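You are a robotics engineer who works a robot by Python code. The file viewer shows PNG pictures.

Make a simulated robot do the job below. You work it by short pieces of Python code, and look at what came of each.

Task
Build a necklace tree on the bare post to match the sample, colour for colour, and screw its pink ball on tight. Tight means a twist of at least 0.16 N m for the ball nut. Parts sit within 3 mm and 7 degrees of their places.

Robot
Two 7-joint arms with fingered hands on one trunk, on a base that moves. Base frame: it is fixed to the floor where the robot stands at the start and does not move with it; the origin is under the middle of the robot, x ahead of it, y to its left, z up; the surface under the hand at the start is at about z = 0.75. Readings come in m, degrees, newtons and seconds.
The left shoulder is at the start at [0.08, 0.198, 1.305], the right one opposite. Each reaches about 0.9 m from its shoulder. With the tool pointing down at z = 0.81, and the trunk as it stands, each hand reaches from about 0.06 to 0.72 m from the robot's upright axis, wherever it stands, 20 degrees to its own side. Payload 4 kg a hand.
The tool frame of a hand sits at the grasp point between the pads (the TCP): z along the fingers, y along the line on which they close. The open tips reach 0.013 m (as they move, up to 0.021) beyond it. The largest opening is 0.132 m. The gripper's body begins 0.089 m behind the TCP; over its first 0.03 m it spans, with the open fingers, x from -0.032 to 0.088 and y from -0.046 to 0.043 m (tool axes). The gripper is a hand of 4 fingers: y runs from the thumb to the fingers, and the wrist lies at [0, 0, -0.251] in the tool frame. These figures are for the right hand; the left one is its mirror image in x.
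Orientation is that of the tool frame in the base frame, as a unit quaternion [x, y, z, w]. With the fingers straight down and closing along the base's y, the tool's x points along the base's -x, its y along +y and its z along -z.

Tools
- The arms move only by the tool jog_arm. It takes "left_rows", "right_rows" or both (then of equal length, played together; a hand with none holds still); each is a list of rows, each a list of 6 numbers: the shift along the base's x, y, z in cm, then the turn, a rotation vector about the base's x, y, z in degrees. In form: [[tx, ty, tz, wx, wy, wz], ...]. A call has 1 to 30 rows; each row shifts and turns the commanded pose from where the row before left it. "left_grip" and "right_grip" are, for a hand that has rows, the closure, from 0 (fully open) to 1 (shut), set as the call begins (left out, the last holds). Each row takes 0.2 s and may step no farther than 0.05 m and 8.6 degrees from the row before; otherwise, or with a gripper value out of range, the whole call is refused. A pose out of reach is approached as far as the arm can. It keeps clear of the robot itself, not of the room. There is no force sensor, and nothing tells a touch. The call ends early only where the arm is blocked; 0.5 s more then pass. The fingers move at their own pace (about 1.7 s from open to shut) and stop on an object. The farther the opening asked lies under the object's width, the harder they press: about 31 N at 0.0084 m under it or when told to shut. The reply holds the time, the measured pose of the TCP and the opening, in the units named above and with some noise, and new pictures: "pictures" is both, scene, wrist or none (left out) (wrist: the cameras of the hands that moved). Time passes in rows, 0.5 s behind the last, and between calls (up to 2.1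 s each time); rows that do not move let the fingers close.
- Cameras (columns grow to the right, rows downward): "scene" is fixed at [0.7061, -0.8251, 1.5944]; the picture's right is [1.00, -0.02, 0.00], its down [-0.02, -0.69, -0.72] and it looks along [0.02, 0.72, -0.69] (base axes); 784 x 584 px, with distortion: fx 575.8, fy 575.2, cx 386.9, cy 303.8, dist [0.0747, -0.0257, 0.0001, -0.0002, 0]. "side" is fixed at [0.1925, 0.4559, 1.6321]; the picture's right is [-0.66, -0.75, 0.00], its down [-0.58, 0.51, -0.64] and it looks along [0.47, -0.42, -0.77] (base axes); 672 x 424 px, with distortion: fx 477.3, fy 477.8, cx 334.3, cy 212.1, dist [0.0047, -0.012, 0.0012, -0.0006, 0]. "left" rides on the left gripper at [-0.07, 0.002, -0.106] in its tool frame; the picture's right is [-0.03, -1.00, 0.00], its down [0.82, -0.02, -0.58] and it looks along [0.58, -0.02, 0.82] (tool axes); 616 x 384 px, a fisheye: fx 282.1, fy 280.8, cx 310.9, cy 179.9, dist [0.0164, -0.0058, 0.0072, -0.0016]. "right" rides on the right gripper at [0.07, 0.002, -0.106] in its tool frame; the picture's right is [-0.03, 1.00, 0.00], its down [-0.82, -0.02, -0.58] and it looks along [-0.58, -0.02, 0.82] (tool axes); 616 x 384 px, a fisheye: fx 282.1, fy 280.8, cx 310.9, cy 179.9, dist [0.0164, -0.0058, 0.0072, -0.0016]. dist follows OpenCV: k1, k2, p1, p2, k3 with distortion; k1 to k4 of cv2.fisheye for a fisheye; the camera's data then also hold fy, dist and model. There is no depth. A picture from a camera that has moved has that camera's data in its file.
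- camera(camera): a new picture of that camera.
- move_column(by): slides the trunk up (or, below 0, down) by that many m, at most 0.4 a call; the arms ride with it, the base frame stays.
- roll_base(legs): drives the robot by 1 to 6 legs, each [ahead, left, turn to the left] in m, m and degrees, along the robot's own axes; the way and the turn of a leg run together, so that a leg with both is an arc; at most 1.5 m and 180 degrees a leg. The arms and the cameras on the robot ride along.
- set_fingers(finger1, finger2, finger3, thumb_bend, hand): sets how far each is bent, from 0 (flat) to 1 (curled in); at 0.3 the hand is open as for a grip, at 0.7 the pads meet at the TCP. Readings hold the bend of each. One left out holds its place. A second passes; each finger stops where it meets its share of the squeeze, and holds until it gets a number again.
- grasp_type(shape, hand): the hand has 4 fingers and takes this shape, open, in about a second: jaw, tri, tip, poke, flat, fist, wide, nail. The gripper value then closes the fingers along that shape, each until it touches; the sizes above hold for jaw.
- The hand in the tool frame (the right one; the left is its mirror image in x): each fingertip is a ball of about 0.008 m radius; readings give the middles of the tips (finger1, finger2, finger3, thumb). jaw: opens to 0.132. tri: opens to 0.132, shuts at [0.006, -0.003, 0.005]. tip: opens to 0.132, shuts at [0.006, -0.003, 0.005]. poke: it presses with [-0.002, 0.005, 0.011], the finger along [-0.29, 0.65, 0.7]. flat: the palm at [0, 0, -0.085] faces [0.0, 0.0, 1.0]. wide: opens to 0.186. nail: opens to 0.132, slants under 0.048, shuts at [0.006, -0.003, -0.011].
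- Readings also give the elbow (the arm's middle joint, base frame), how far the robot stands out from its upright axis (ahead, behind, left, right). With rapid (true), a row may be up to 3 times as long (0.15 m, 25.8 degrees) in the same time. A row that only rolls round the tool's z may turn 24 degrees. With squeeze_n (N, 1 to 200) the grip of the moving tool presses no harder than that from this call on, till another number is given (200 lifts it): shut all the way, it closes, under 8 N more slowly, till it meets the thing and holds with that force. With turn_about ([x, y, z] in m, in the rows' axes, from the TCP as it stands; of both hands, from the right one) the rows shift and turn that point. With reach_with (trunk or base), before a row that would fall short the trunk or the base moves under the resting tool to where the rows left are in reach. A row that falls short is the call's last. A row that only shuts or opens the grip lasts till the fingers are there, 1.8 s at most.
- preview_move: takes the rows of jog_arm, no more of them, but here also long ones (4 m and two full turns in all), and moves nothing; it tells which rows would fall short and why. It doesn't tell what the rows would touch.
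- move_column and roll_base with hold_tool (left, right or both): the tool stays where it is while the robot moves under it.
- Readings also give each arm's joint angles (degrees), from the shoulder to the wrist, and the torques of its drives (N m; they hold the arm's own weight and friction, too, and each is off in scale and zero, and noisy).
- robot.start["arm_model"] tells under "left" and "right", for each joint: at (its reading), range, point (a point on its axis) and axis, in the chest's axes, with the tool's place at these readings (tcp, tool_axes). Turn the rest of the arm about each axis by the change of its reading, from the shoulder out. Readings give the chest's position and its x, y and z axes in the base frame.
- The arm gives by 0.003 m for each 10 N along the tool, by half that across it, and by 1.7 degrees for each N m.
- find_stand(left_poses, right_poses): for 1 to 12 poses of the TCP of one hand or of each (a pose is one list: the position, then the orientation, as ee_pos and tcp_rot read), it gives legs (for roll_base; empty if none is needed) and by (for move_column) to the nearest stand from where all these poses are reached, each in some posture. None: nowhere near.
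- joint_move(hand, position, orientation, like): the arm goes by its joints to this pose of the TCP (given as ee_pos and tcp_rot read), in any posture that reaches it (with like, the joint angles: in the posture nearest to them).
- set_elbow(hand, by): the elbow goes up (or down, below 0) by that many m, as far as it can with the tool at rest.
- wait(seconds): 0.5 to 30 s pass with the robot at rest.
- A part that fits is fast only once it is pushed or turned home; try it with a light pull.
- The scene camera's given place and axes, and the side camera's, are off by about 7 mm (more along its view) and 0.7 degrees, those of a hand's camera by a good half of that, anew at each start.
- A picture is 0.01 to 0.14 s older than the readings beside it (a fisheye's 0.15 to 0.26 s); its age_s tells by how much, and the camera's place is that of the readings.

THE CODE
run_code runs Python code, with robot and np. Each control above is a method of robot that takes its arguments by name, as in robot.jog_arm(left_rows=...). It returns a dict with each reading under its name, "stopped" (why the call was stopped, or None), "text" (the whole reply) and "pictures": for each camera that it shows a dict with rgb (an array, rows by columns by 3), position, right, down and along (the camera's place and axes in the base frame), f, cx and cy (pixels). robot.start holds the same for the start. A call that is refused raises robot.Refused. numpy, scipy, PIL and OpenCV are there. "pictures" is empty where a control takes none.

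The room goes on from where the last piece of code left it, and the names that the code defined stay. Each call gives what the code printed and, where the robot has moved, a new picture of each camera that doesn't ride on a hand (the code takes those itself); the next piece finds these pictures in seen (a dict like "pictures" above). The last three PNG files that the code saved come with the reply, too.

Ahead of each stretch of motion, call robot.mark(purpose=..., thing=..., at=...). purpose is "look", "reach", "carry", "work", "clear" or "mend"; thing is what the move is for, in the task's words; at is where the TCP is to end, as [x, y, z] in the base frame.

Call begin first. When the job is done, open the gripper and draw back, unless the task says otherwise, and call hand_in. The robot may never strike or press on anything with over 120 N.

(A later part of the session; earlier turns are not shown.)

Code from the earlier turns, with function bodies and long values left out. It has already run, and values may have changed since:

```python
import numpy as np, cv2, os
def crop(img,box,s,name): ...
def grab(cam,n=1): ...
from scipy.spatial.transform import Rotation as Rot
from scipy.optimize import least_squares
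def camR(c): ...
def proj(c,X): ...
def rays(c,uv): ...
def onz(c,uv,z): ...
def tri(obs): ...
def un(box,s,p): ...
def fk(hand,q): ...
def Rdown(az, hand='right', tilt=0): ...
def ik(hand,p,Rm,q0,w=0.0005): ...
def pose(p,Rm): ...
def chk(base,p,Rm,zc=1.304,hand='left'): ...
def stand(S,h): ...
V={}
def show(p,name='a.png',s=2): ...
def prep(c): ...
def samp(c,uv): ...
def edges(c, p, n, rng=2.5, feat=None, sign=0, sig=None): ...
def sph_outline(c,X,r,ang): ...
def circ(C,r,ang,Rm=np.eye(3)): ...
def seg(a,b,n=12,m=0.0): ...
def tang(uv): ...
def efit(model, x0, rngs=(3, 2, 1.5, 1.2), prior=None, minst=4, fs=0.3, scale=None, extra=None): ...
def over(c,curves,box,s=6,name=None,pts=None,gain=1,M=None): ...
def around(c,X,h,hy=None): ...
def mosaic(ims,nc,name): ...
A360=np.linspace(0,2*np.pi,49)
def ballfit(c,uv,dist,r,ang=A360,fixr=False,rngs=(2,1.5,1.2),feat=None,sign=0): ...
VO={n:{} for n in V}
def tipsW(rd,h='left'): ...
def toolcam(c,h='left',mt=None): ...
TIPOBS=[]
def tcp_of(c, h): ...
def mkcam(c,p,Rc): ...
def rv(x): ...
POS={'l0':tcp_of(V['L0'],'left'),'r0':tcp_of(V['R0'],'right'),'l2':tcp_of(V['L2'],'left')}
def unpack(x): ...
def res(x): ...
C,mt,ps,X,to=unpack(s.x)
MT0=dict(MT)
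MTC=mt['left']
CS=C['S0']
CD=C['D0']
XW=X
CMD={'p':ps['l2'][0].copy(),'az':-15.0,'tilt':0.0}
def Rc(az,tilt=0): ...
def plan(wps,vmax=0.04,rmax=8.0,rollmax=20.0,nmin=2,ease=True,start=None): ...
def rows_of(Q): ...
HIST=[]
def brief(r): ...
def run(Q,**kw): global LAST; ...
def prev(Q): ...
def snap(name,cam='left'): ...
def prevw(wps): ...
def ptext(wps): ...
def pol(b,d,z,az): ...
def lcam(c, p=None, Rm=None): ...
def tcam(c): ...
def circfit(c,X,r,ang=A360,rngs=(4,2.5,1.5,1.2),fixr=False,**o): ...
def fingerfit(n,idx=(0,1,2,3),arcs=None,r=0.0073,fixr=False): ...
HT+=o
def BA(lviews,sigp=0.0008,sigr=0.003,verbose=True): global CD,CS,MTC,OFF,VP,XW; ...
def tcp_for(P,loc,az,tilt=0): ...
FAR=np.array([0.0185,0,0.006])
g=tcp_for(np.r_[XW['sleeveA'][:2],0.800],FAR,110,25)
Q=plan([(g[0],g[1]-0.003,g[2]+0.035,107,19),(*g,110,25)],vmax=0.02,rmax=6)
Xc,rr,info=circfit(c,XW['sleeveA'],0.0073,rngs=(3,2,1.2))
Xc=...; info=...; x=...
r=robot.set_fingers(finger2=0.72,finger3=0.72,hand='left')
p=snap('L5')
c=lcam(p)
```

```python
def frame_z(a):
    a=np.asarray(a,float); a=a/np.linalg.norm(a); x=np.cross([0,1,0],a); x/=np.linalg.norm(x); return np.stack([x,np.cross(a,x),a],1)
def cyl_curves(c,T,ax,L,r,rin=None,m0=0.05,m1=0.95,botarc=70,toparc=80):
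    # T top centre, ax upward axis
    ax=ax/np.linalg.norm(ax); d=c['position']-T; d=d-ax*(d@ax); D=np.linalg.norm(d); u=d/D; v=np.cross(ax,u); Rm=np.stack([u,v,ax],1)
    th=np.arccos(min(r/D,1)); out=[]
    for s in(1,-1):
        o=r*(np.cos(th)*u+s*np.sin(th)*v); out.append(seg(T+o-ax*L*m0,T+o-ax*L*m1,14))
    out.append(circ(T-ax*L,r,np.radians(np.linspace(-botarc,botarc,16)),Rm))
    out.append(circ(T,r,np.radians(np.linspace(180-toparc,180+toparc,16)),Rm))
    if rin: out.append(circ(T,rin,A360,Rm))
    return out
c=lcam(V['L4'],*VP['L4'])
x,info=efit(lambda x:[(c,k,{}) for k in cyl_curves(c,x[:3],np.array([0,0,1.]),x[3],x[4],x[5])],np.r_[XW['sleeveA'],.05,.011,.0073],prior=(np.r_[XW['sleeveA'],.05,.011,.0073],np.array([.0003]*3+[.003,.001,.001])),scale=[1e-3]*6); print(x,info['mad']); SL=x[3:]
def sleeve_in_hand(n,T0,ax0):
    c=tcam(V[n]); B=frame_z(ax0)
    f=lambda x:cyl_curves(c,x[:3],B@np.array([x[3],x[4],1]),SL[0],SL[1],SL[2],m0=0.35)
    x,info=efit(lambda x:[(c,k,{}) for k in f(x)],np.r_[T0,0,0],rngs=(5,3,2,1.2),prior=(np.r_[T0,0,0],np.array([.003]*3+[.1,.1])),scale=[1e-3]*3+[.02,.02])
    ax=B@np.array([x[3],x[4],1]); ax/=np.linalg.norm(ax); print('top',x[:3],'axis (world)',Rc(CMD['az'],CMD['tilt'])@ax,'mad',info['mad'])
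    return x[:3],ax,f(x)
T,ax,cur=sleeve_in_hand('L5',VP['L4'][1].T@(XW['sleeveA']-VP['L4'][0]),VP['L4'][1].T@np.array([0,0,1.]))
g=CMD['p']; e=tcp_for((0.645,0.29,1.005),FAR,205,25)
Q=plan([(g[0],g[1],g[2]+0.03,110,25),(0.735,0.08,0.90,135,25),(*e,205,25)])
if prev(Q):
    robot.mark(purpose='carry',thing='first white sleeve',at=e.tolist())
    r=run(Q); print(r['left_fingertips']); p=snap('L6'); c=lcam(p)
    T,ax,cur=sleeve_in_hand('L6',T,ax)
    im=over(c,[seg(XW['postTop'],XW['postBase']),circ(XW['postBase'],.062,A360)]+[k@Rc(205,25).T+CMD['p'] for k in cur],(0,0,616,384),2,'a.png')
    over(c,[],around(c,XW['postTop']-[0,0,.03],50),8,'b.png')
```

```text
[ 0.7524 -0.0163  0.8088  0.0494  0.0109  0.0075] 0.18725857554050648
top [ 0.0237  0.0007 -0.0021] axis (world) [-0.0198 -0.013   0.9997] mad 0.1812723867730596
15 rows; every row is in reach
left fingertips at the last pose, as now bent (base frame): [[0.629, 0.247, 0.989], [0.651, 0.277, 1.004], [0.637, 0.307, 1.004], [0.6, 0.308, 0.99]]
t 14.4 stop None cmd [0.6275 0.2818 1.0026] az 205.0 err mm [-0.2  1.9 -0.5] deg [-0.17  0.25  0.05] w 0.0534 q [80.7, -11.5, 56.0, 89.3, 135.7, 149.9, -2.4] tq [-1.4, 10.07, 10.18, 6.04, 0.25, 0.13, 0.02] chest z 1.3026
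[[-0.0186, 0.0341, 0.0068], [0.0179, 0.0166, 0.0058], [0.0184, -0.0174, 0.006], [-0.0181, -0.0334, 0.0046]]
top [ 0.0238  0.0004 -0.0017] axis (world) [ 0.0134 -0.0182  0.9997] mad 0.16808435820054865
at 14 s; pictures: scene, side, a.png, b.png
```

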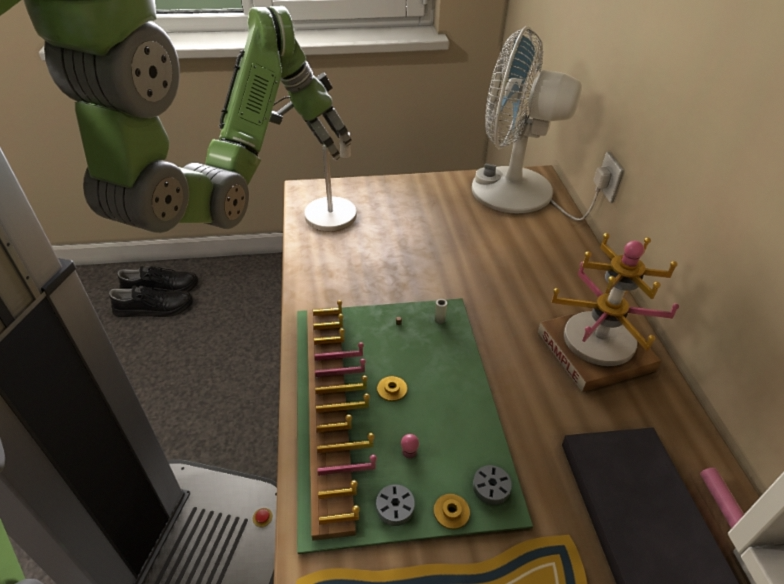

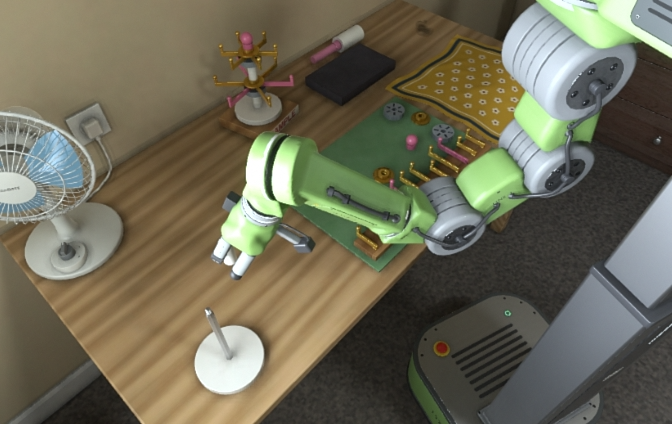

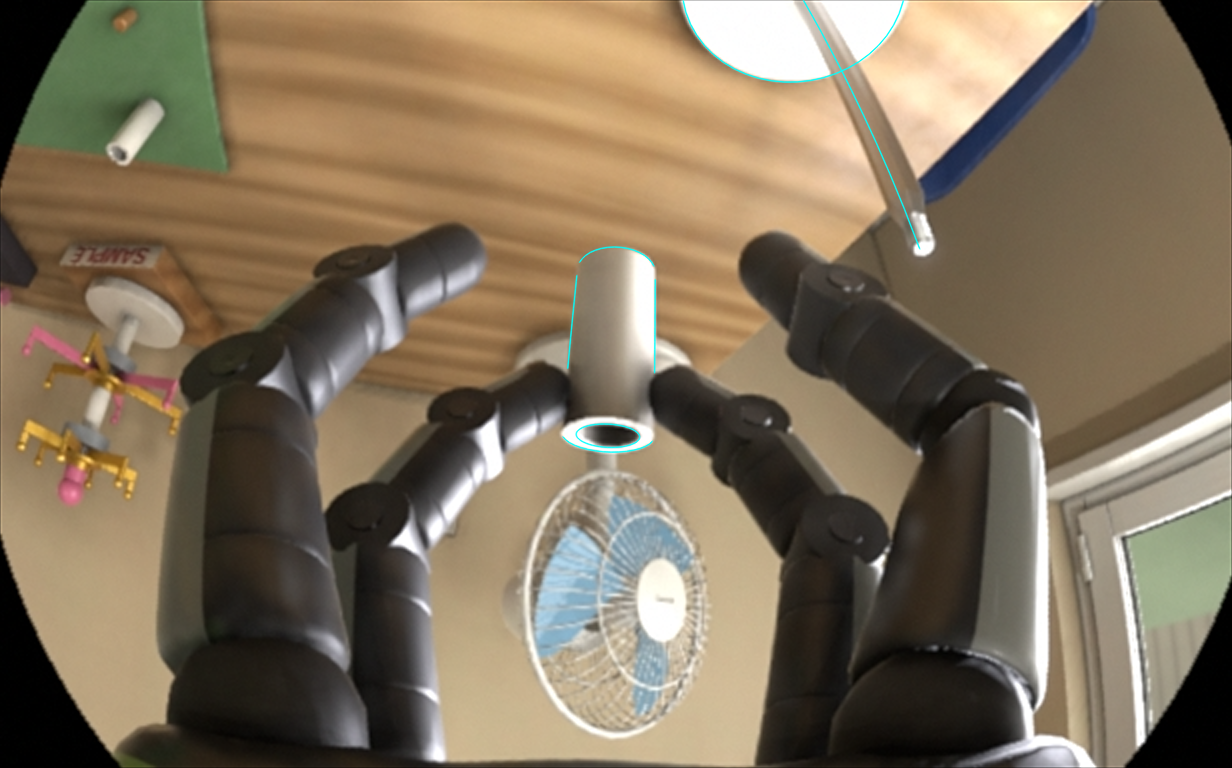

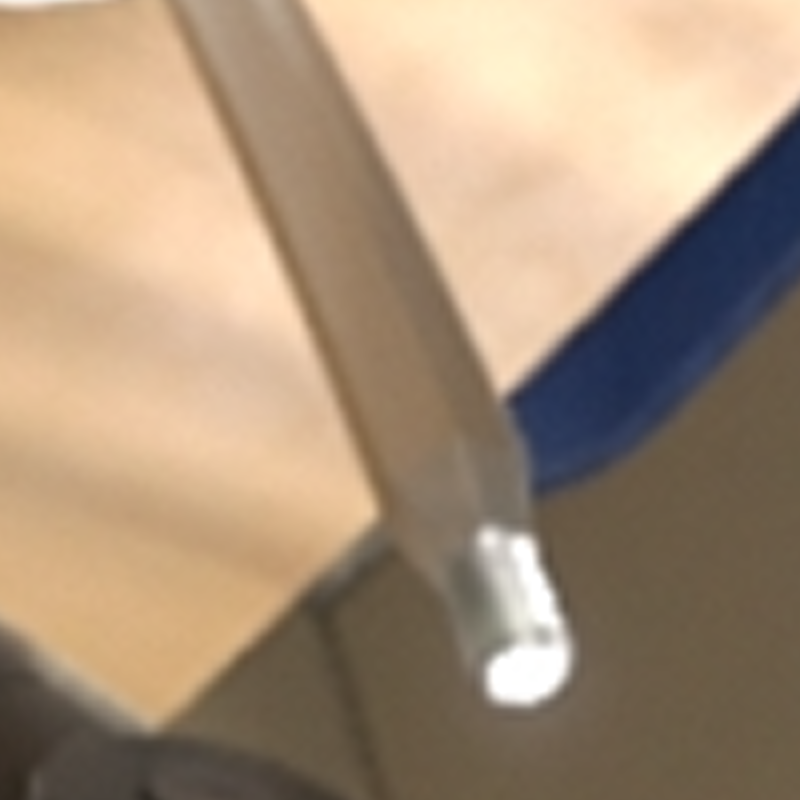

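```python
c=lcam(V['L6']); b=around(c,XW['postTop']-[0,0,.03],50)
VO['L6']['postTop']=un(b,8,(526,672)); VO['L6']['matFL']=un((0,0),2,(228,171))
Xc,rr,info=circfit(c,XW['sleeveB'],0.0073,rngs=(2,1.2)); print(Xc,rr,info['mad']); VO['L6']['sleeveB']=tuple(proj(c,Xc)[0])
x,Xc,info=ballfit(c,proj(c,XW['sBall'])[0],np.linalg.norm(XW['sBall']-c['position']),.0142,np.radians(np.linspace(-30,210,30))); print(x,proj(c,XW['sBall'])); VO['L6']['sBall']=tuple(x[:2])
# base rim in the fixed cameras and in this view
ims=[]
for n,cc,ang in(('S0',CS,A360),('D0',CD,A360),('L6',c,np.radians(np.linspace(-50,110,40)))):
    prep(cc); Xc,rr,info=circfit(cc,XW['postBase'],0.062,ang,rngs=(2,1.5,1.2)); print(n,Xc,rr,info['mad']); ims.append(over(cc,[circ(Xc,rr,A360)],around(cc,Xc,60),4,M=info['M']))
    if n!='L6': VO[n]['postBase']=tuple(proj(cc,Xc)[0])
mosaic(ims,3,'b.png')
C=BA(['L2','L3','L4','L6']); print(XW['postTop'],XW['postBase'])
T,ax,cur=sleeve_in_hand('L6',T,ax)
Bt=T-ax*SL[0]; print('bottom in tool',Bt)
e=tcp_for(XW['postTop']+[0,0,0.012]-OFF[:3],Bt,225,25)
Q=plan([(*e,225,25)],vmax=0.025)
if prev(Q):
    robot.mark(purpose='carry',thing='first white sleeve',at=e.tolist())
    r=run(Q); p=snap('L7'); c=lcam(p,CMD['p']+OFF[:3],Rc(225,25))
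    T,ax,cur=sleeve_in_hand('L7',T,ax)
    over(c,[seg(XW['postTop'],XW['postBase']),circ(XW['postTop'],.004,A360),circ(XW['postBase'],.062,A360)],(220,0,400,160),7,'a.png')
```

```text
[ 0.838  -0.009   0.8083] 0.008904391694414341 0.20855364215480182
[ 33.065  245.3929   0.011 ] [[ 31.4223 244.5663]]
S0 [0.598  0.3676 0.7688] 0.06392748814616868 0.06381833567864204
D0 [0.5971 0.3703 0.7688] 0.06443797009140469 0.05042018605830316
L6 [0.5951 0.3694 0.7688] 0.06440393525249036 0.06326697793592384
mount [ 1.9023 -2.4556  6.0283  0.4764 -1.9482  6.4744] off [0.1096 1.0524 0.0803 2.1159 0.7361 0.7923] rms 0.5798210454068352
L2 [ 0.39 -0.   -0.1   0.19 -0.84  2.35] 0.16
L3 [ 0.06  0.22  0.24  3.12 -0.32  1.15] 0.11
L4 [-0.43  0.11 -0.07  1.91  0.7  -0.48] 0.07
L6 [-0.03 -0.27 -0.06 -3.35  1.26 -2.03] 0.44
tips [[0.9, -1.0], [1.9, -0.2], [0.0, -0.6], [-0.9, 1.1], [0.7, 0.1], [0.1, -0.1], [1.1, -0.5], [0.6, 1.5]]
[0.5972 0.3717 0.9573] [0.5972 0.3717 0.7679]
top [ 0.0238  0.0004 -0.0018] axis (world) [ 0.0129 -0.0172  0.9998] mad 0.1656738560823707
bottom in tool [ 0.0027 -0.0006  0.0429]
6 rows; every row is in reach
left fingertips at the last pose, as now bent (base frame): [[0.597, 0.324, 0.994], [0.607, 0.359, 1.009], [0.584, 0.383, 1.009], [0.548, 0.371, 0.994]]
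t 16.2 stop None cmd [0.5829 0.3557 1.007 ] az 225.0 err mm [-0.   2.7  0.6] deg [-0.15 -0.19 -0.01] w 0.0534 q [86.6, -1.6, 49.0, 86.7, 134.9, 144.2, 12.8] tq [-1.3, 12.01, 10.45, 6.52, 0.2, -0.08, 0.04] chest z 1.3026
top [ 0.0239  0.0004 -0.0018] axis (world) [ 0.018  -0.0082  0.9998] mad 0.1459175319149033
at 16 s; pictures: scene, side, b.png, a.png
```

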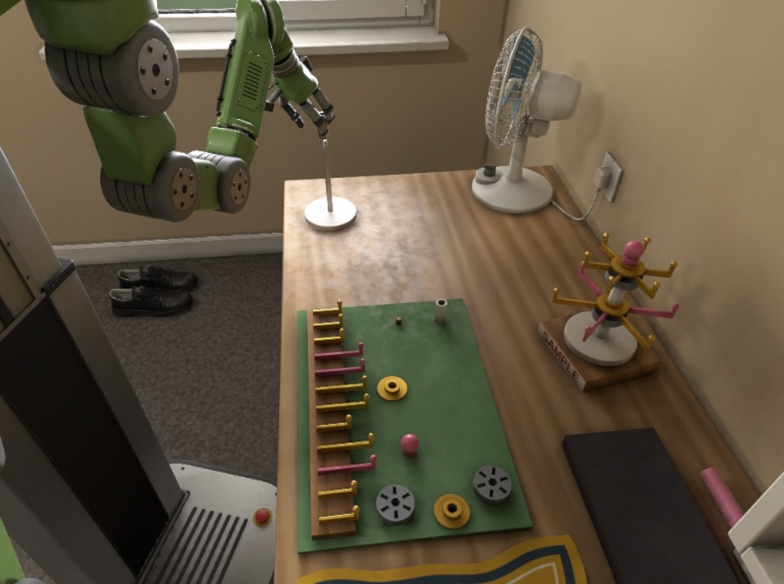

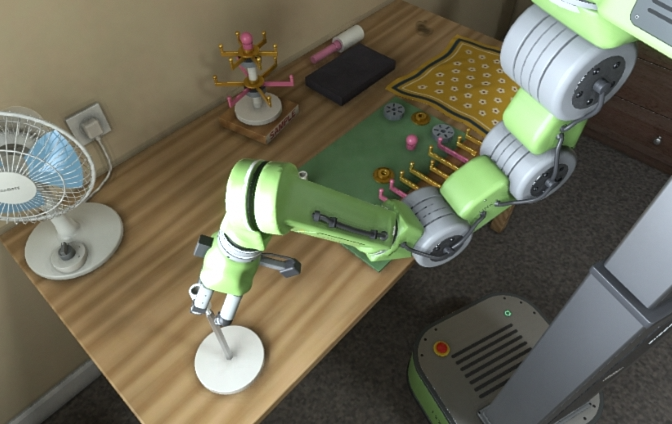

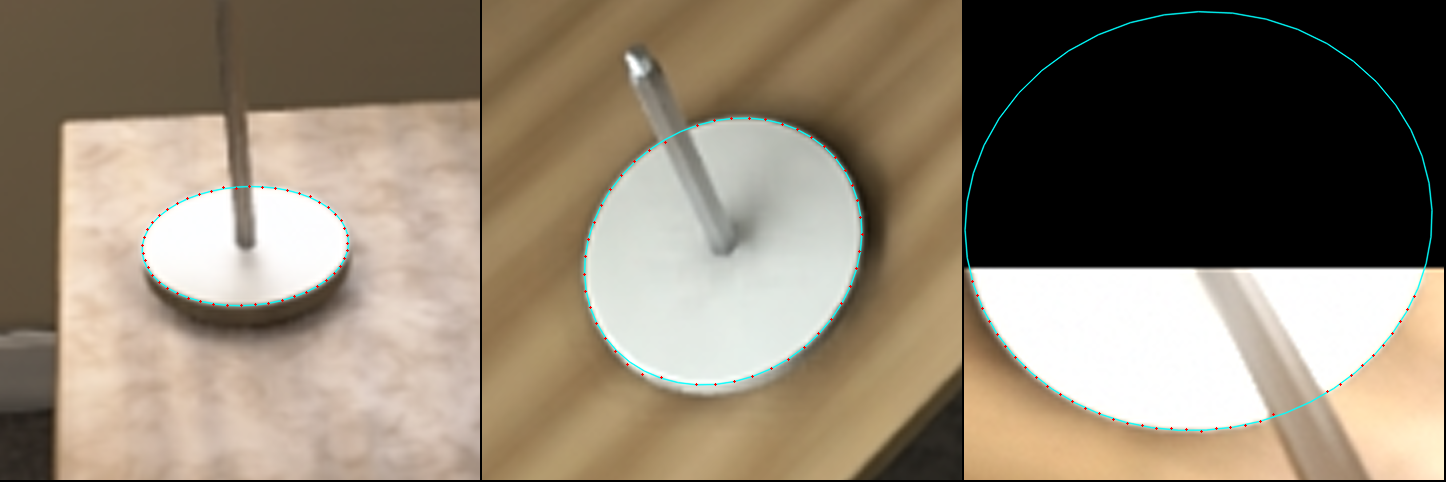

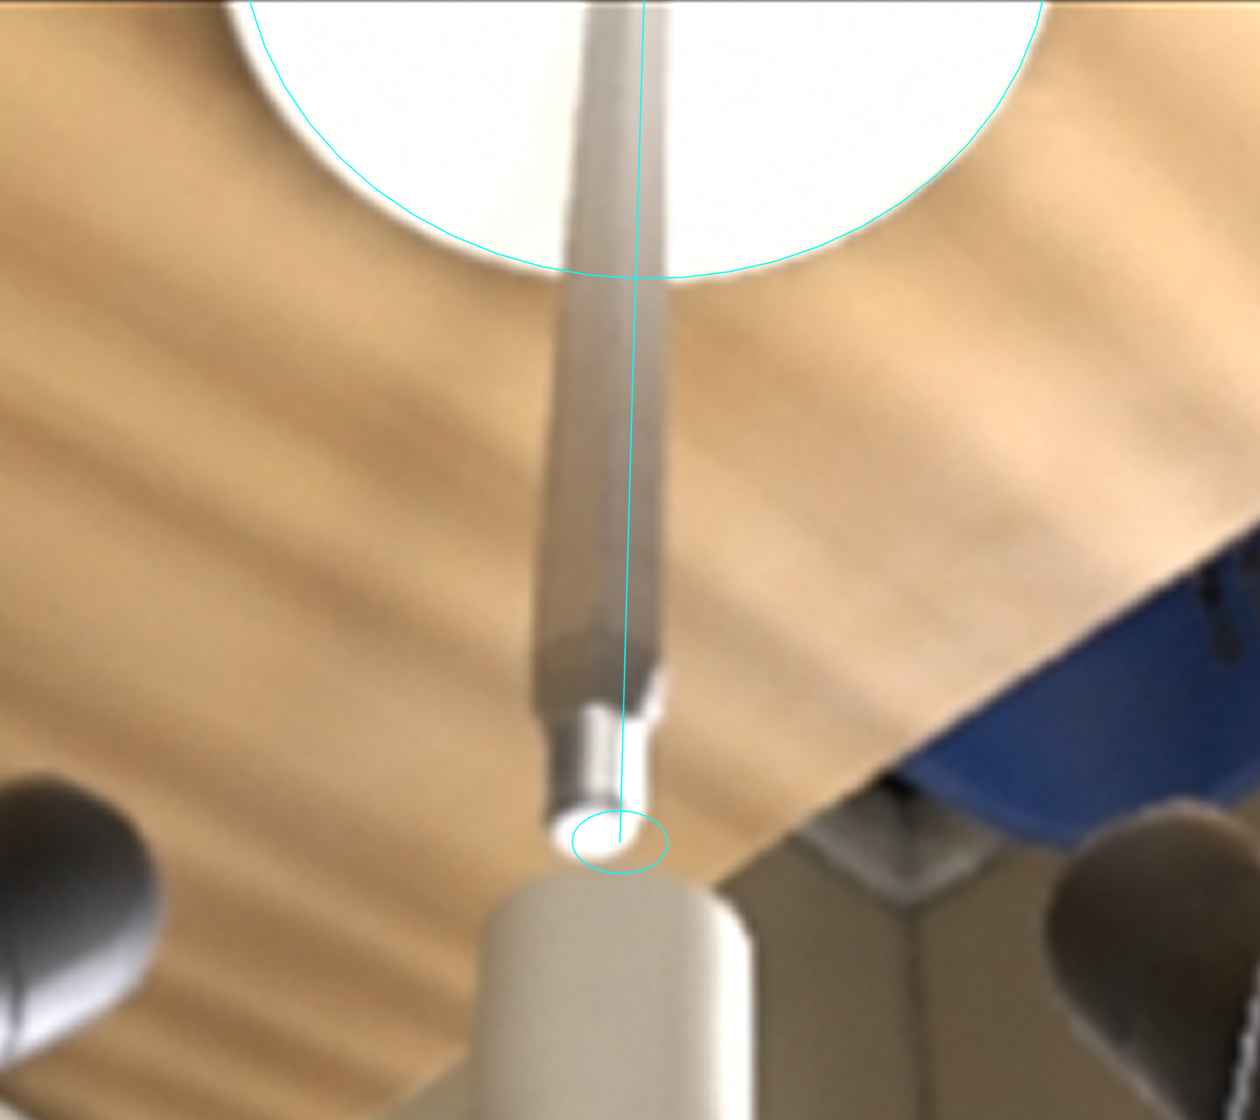

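```python
VO['L6'].pop('sleeveB'); VO['L6'].pop('sBall')
VO['L7']['postTop']=un((220,0),7,(594,833))
for n,a0 in(('L6',30),('L7',45)):
    c=lcam(V[n]); Xc,rr,info=circfit(c,XW['postBase'],0.0643,np.radians(np.linspace(a0-85,a0+85,50)),rngs=(4,2,1.2),fixr=True); print(n,Xc,rr,info['mad']); VO[n]['postBase']=tuple(proj(c,Xc)[0])
C=BA(['L2','L3','L4','L6','L7'],sigp=0.0012); print(XW['postTop'],XW['postBase'])
def hexpts(P,z,rc,phi): 
    a=np.radians(phi+30+60*np.arange(7)); return np.stack([P[0]+rc*np.cos(a),P[1]+rc*np.sin(a),np.full(7,z)],1)
def stretch(c,box,s,lo,hi):
    im=over(c,[],box,s).astype(float); return np.clip((im-lo)/(hi-lo)*255,0,255).astype(np.uint8)
P=XW['postTop']
# unwrap the shaft: brightness across its width, in mm, for each view
ims=[]
for n,cc in(('L6',C['L6']),('L7',C['L7']),('D0',CD),('S0',CS)):
    prep(cc); d=cc['position']-P; d[2]=0; u=d/np.linalg.norm(d); v=np.cross([0,0,1],u); print(n,'view azimuth',np.degrees(np.arctan2(u[1],u[0]))%360)
    ss=np.linspace(-.012,.012,241); zz=np.linspace(P[2]+.008,P[2]-.085,930)
    G=np.stack([P[0]+ss[None]*v[0]+0*zz[:,None],P[1]+ss[None]*v[1]+0*zz[:,None],zz[:,None]+0*ss[None]],-1)
    im=samp(cc,proj(cc,G.reshape(-1,3)).reshape(len(zz),len(ss),2)); ims.append(np.clip((im-50)*1.6,0,255).astype(np.uint8))
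    pr=im[450:800].mean(0).mean(1); print(np.round(pr[40:201:5]).astype(int).tolist())
mosaic(ims,4,'a.png')
```

```text
L6 [0.5957 0.3697 0.7679] 0.06430077753369114 0.07829097180597445
L7 [0.597  0.3687 0.7679] 0.06429946435406231 0.07891807747621103
mount [ 2.0366 -2.6284  6.0824  1.3684 -1.562   6.6109] off [0.0598 1.2884 0.2086 1.1182 0.0813 0.7985] rms 0.571064523539497
L2 [ 0.47 -0.38 -0.25  0.7  -0.07  2.21] 0.17
L3 [ 0.07  0.03  0.25  4.13 -0.14  0.91] 0.1
L4 [-0.56  0.1  -0.2   2.73  1.16 -0.4 ] 0.08
L6 [ 0.55 -0.36 -0.15 -3.23  0.55 -1.64] 0.44
L7 [-0.53  0.99  0.4  -2.42 -1.48 -0.05] 0.11
tips [[0.7, -1.2], [1.7, -0.3], [-0.1, -0.6], [-1.0, 1.0], [0.5, -0.1], [-0.1, -0.3], [1.1, -0.4], [0.6, 1.5]]
[0.5972 0.3705 0.9581] [0.597  0.3705 0.7679]
L6 view azimuth 244.1509719119258
[204, 199, 182, 154, 129, 116, 115, 117, 119, 120, 121, 122, 125, 127, 128, 128, 129, 131, 132, 133, 134, 135, 137, 138, 136, 130, 121, 117, 129, 157, 188, 206, 212]
L7 view azimuth 223.99969350630963
[173, 174, 174, 173, 168, 159, 149, 142, 139, 139, 139, 140, 140, 140, 139, 137, 134, 132, 131, 130, 130, 130, 129, 129, 129, 128, 125, 124, 128, 140, 155, 163, 166]
D0 view azimuth 168.31715080742381
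[120, 121, 125, 130, 136, 141, 144, 144, 142, 140, 139, 138, 137, 136, 134, 131, 126, 121, 116, 112, 110, 109, 109, 109, 110, 110, 110, 111, 112, 112, 112, 111, 110]
S0 view azimuth 275.1257373670356
[76, 74, 73, 71, 69, 68, 68, 68, 68, 69, 69, 70, 71, 72, 73, 73, 74, 75, 75, 76, 76, 76, 77, 77, 77, 78, 78, 78, 78, 78, 78, 78, 78]
at 16 s; pictures: a.png
```

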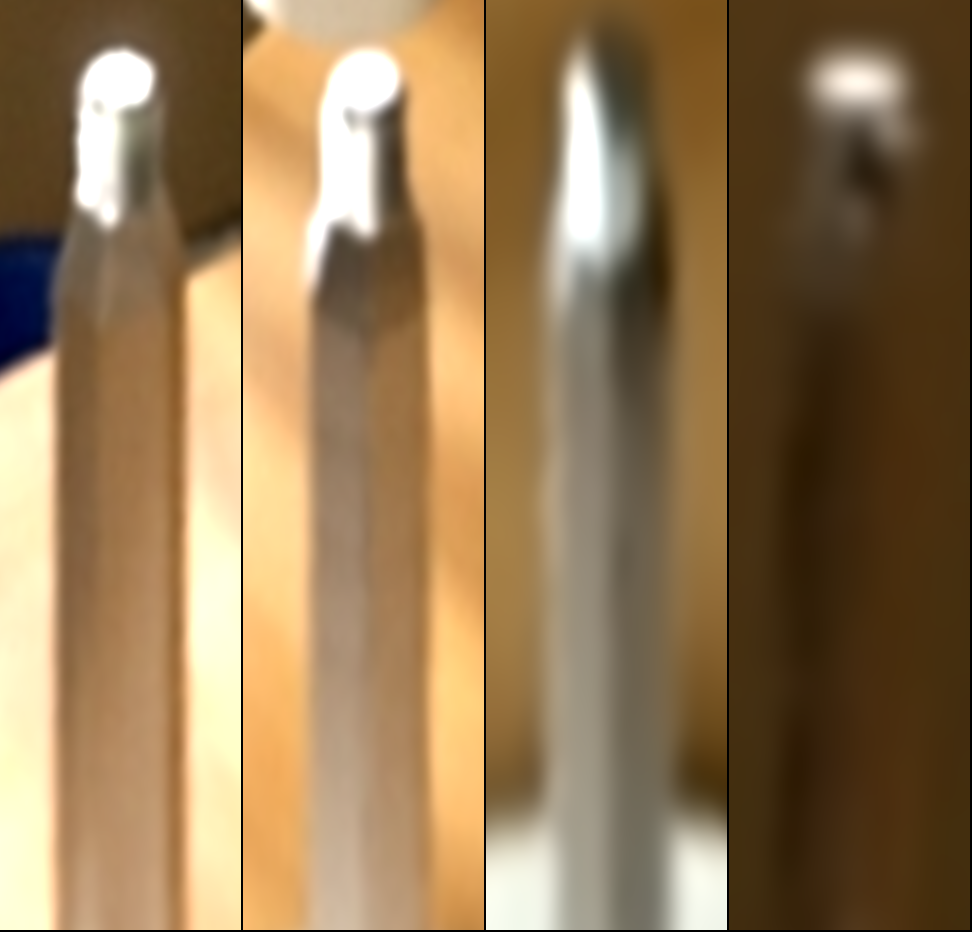

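```python
p7,R7=VP['L7']; Bt=T-ax*SL[0]
Bw=p7+R7@Bt; Tw=p7+R7@T; print('bottom',Bw,'top',Tw,'post',XW['postTop'], 'axis',R7@ax)
d=XW['postTop'][:2]-Bw[:2]; print(d)
g=CMD['p'].copy()
dm=XW['postTop'][:2]-(0.5*(Bw+Tw))[:2]
Q=plan([(g[0]+d[0],g[1]+d[1],g[2]-0.006),(g[0]+d[0],g[1]+d[1],g[2]-0.03),(g[0]+dm[0],g[1]+dm[1],g[2]-0.075)],vmax=0.009)
if prev(Q):
    robot.mark(purpose='carry',thing='first white sleeve',at=Q[-1,:3].tolist())
    r=run(Q); print(r['left_fingertips']); p=snap('L8'); c=lcam(p,CMD['p']+p7-g,R7)
    T2,ax2,cur=sleeve_in_hand('L8',T,ax)
    over(c,[seg(XW['postTop'],XW['postBase']),circ(XW['postTop'],.004,A360),circ(XW['postBase'],.0643,A360)],(160,0,460,290),4,'a.png')
```

```text
bottom [0.5967 0.3728 0.9699] top [0.5975 0.3724 1.0193] post [0.5972 0.3705 0.9581] axis [ 0.0166 -0.0069  0.9998]
[ 0.0005 -0.0022]
11 rows; every row is in reach
left fingertips at the last pose, as now bent (base frame): [[0.597, 0.321, 0.919], [0.607, 0.357, 0.934], [0.584, 0.38, 0.934], [0.549, 0.369, 0.919]]
t 18.6 stop None cmd [0.583  0.3536 0.932 ] az 225.0 err mm [-0.6  2.1  0. ] deg [-0.09 -0.28 -0.13] w 0.0534 q [86.6, -3.1, 36.6, 91.1, 146.2, 127.2, 22.7] tq [-1.09, 11.33, 9.79, 7.22, 0.33, -0.11, 0.07] chest z 1.3026
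[[-0.0186, 0.0341, 0.0068], [0.0179, 0.0166, 0.0058], [0.0184, -0.0174, 0.006], [-0.0181, -0.0334, 0.0046]]
top [ 0.0239  0.0004 -0.0018] axis (world) [ 0.0098 -0.0108  0.9999] mad 0.1262940658760652
at 19 s; pictures: scene, side, a.png
```

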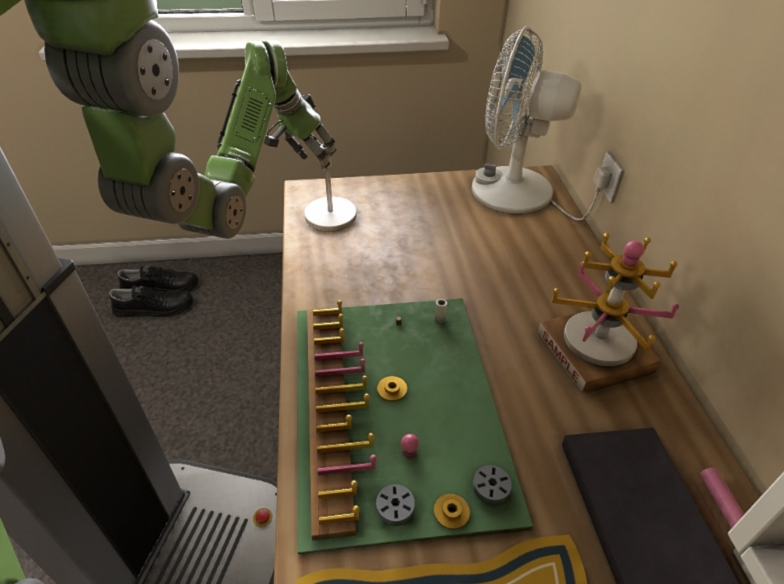

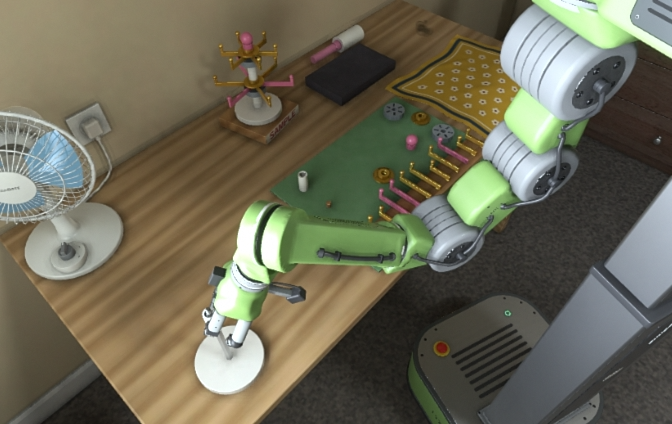

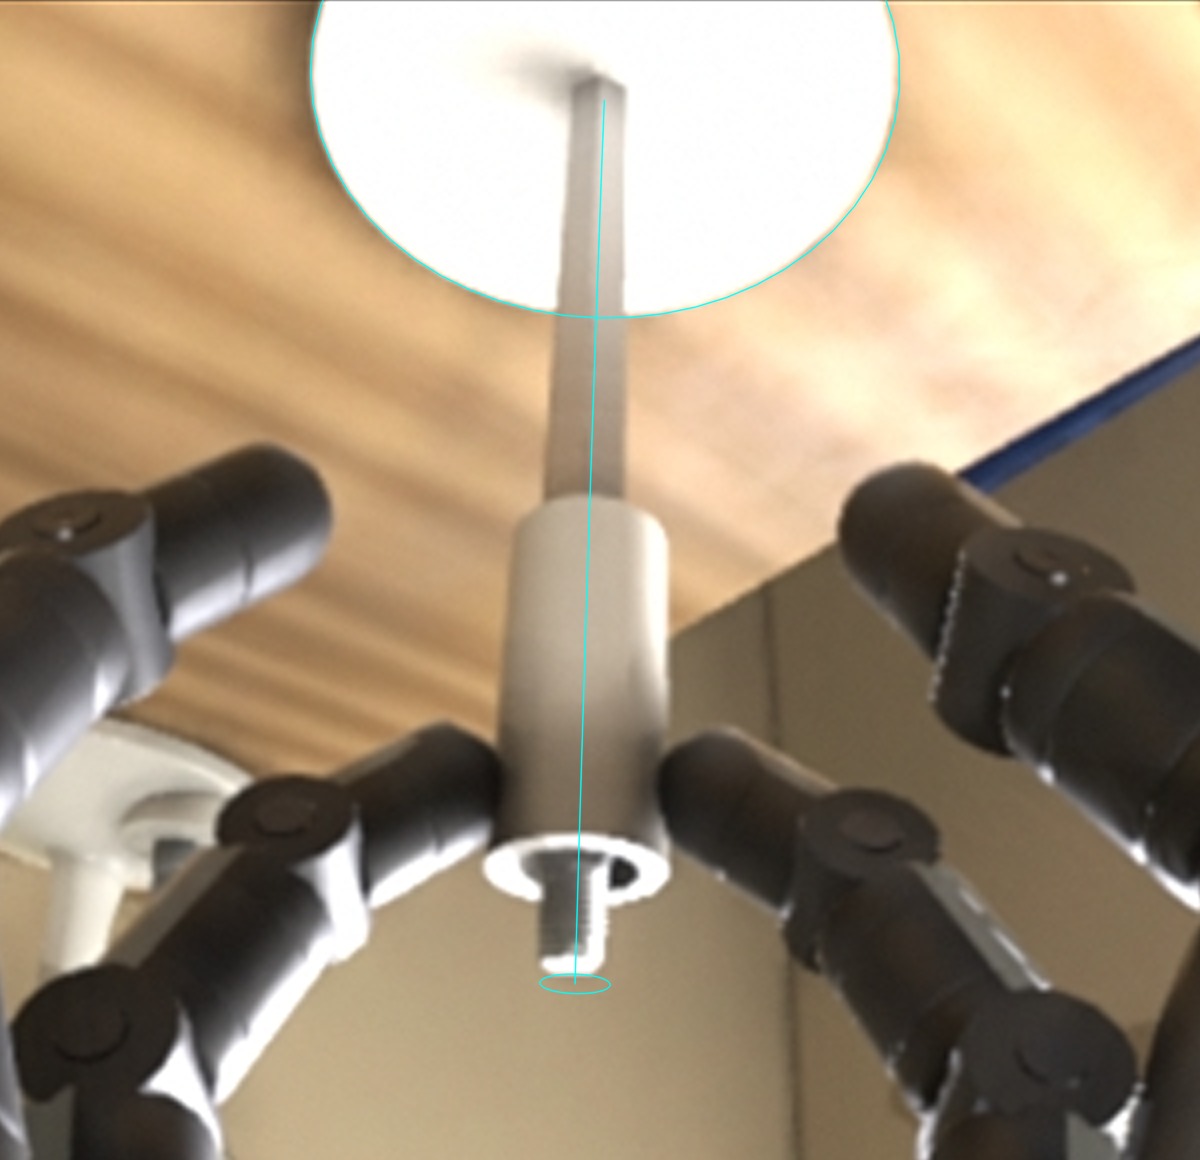

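```python
VO['L8']['postTop']=un((160,0),4,(572,963))
c=lcam(V['L8']); Xc,rr,info=circfit(c,XW['postBase'],0.0643,np.radians(np.linspace(45-100,45+100,50)),rngs=(4,2,1.2),fixr=True); VO['L8']['postBase']=tuple(proj(c,Xc)[0])
C=BA(['L2','L3','L4','L6','L7','L8'],sigp=0.0012,verbose=False); print(XW['postTop'],XW['postBase'])
p8,R8=VP['L8']; Bw=p8+R8@(T2-ax2*SL[0]); print(Bw)
g=CMD['p'].copy(); dz=Bw[2]-XW['postBase'][2]-0.002
Q=plan([(g[0],g[1]+0.0003,g[2]-dz)],vmax=0.02)
if prev(Q):
    robot.mark(purpose='carry',thing='first white sleeve',at=Q[-1,:3].tolist())
    r=run(Q); print(r['left_fingertips']); p=snap('L9'); c=lcam(p,CMD['p']+p8-g,R8)
    over(c,[seg(XW['postTop'],XW['postBase']),circ(XW['postBase'],.011,A360),circ(XW['postBase'],.0643,A360)],(110,0,510,384),3,'a.png')
```

```text
[0.5975 0.3706 0.9573] [0.5973 0.3704 0.7674]
[0.597  0.3708 0.8967]
9 rows; every row is in reach
left fingertips at the last pose, as now bent (base frame): [[0.597, 0.321, 0.791], [0.607, 0.357, 0.806], [0.584, 0.38, 0.806], [0.549, 0.369, 0.792]]
t 20.7 stop None cmd [0.583  0.3539 0.8047] az 225.0 err mm [0.5 2.2 0.5] deg [-0.09 -0.28 -0.13] w 0.0534 q [86.6, -2.7, 21.7, 85.9, 160.9, 99.1, 33.7] tq [-1.34, 11.01, 9.1, 7.66, 0.32, -0.18, 0.02] chest z 1.3026
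[[-0.0186, 0.0341, 0.0068], [0.0179, 0.0166, 0.0058], [0.0176, -0.0157, 0.006], [-0.0181, -0.0334, 0.0046]]
at 21 s; pictures: scene, side, a.png
```

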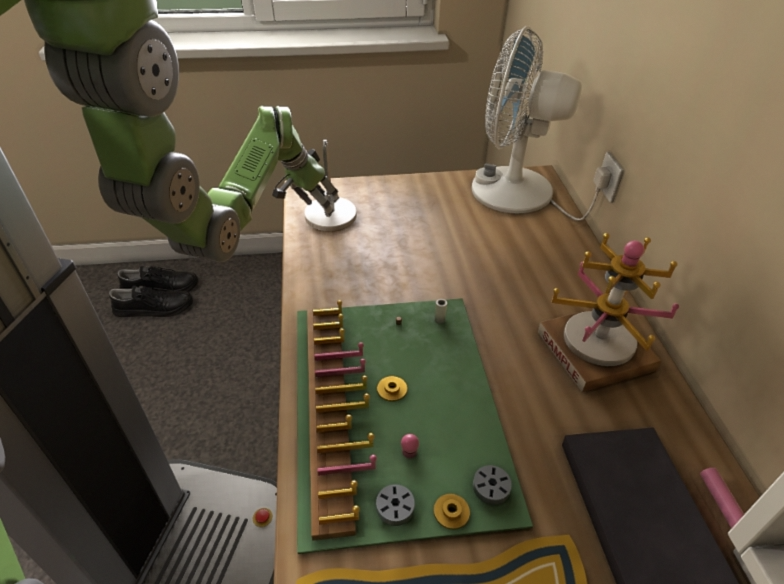

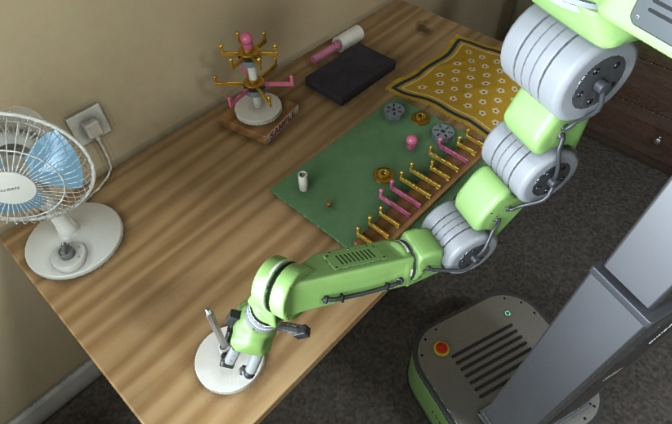

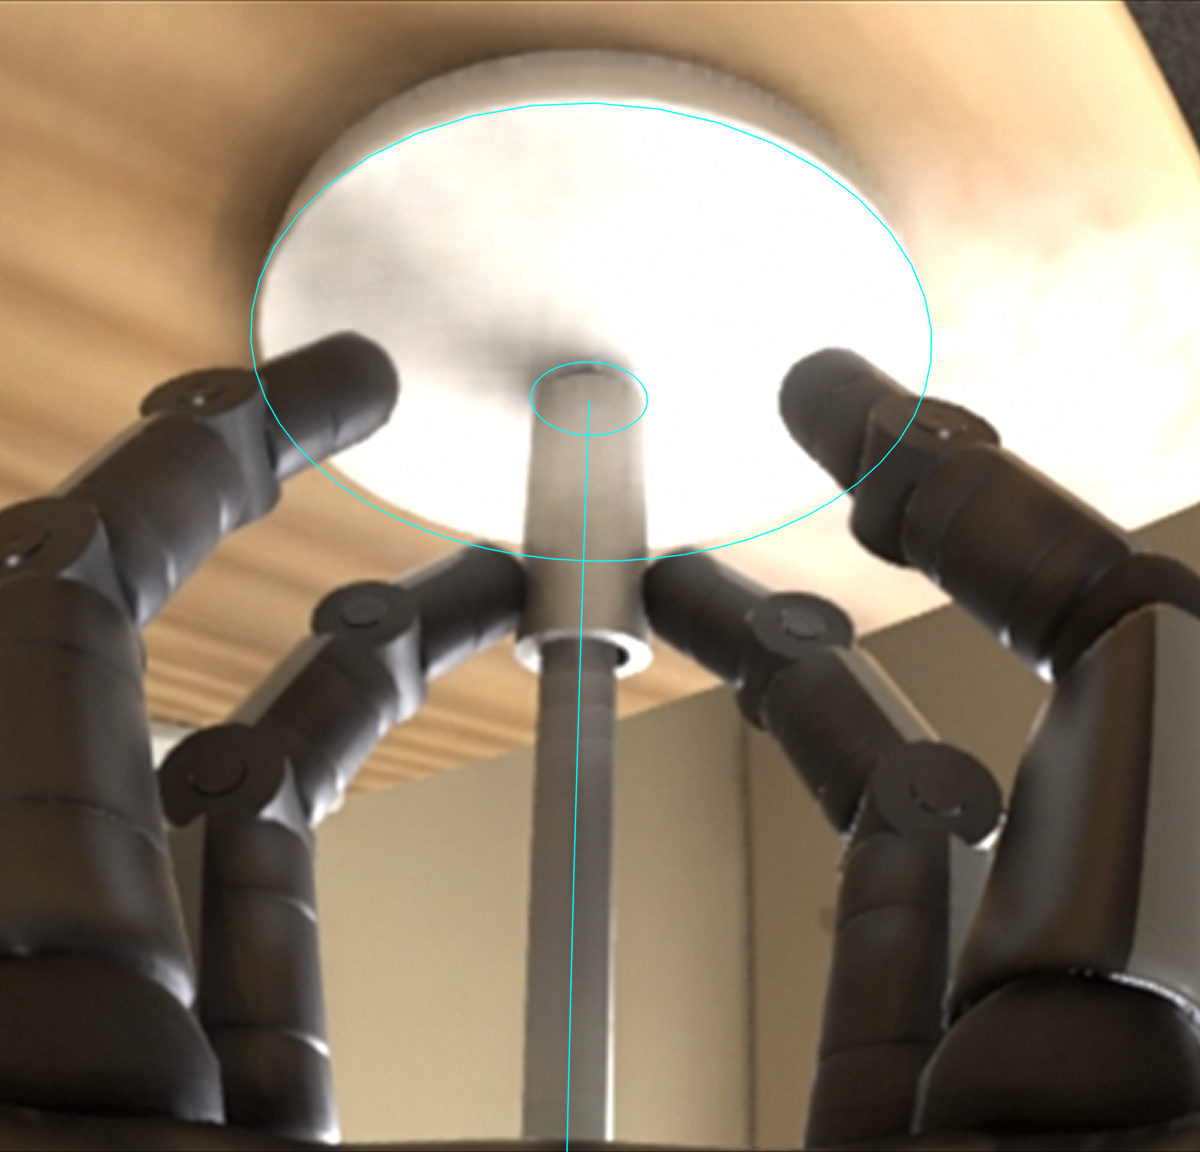

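```python
robot.mark(purpose='clear',thing='first white sleeve',at=CMD['p'].tolist())
r=robot.grasp_type(shape='jaw',hand='left'); LAST=r; brief(r)
p=snap('L10'); c=lcam(p,CMD['p']+p8-g,R8)
over(c,[circ(XW['postBase'],.011,A360),circ(XW['postBase']+[0,0,.0495],.011,A360),circ(XW['postBase'],.0643,A360)],(180,0,440,260),4,'a.png')
def rectify(c,X,half=0.035,res=0.0001):
    t=np.arange(-half,half,res); G=np.stack([X[0]+t[None]+0*t[:,None],X[1]-t[:,None]+0*t[None],np.full((len(t),len(t)),X[2])],-1)
    return samp(c,proj(c,G.reshape(-1,3)).reshape(len(t),len(t),2))
def slotphase(c,X,r0=0.015,r1=0.023):
    a=np.radians(np.arange(0,360,1.0)); pr=np.mean([samp(c,proj(c,circ(X,r,a))).mean(-1) for r in np.linspace(r0,r1,9)],0)
    return np.degrees(np.angle(-(pr*np.exp(6j*a)).sum()))/6%60
ims=[]
for k in('hub1','hub2'):
    for cc in(CS,CD):
        Xc,rr,info=circfit(cc,XW[k],0.028,rngs=(1.5,1.2)); print(k,Xc,rr,slotphase(cc,Xc))
        ims.append(np.clip(rectify(cc,Xc,res=0.00015)*1.8,0,255).astype(np.uint8))
mosaic(ims,2,'b.png')
```

```text
t 21.6 stop None cmd [0.583  0.3539 0.8047] az 225.0 err mm [0.5 2.1 0.7] deg [-0.09 -0.28 -0.13] w 0.1233 q [86.6, -2.8, 21.7, 85.9, 160.8, 99.1, 33.7] tq [-0.53, 10.9, 9.12, 7.68, 0.25, -0.06, 0.04] chest z 1.3026
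hub1 [ 0.7307 -0.4081  0.7752] 0.02900071940018837 31.273890765667616
hub1 [ 0.7308 -0.4072  0.7752] 0.029206086101268427 31.156978027342518
hub2 [ 0.8829 -0.3785  0.7754] 0.02897069868051424 15.423198604404433
hub2 [ 0.8824 -0.3771  0.7754] 0.02930338048302775 15.731103673036289
at 22 s; pictures: scene, side, a.png, b.png
```

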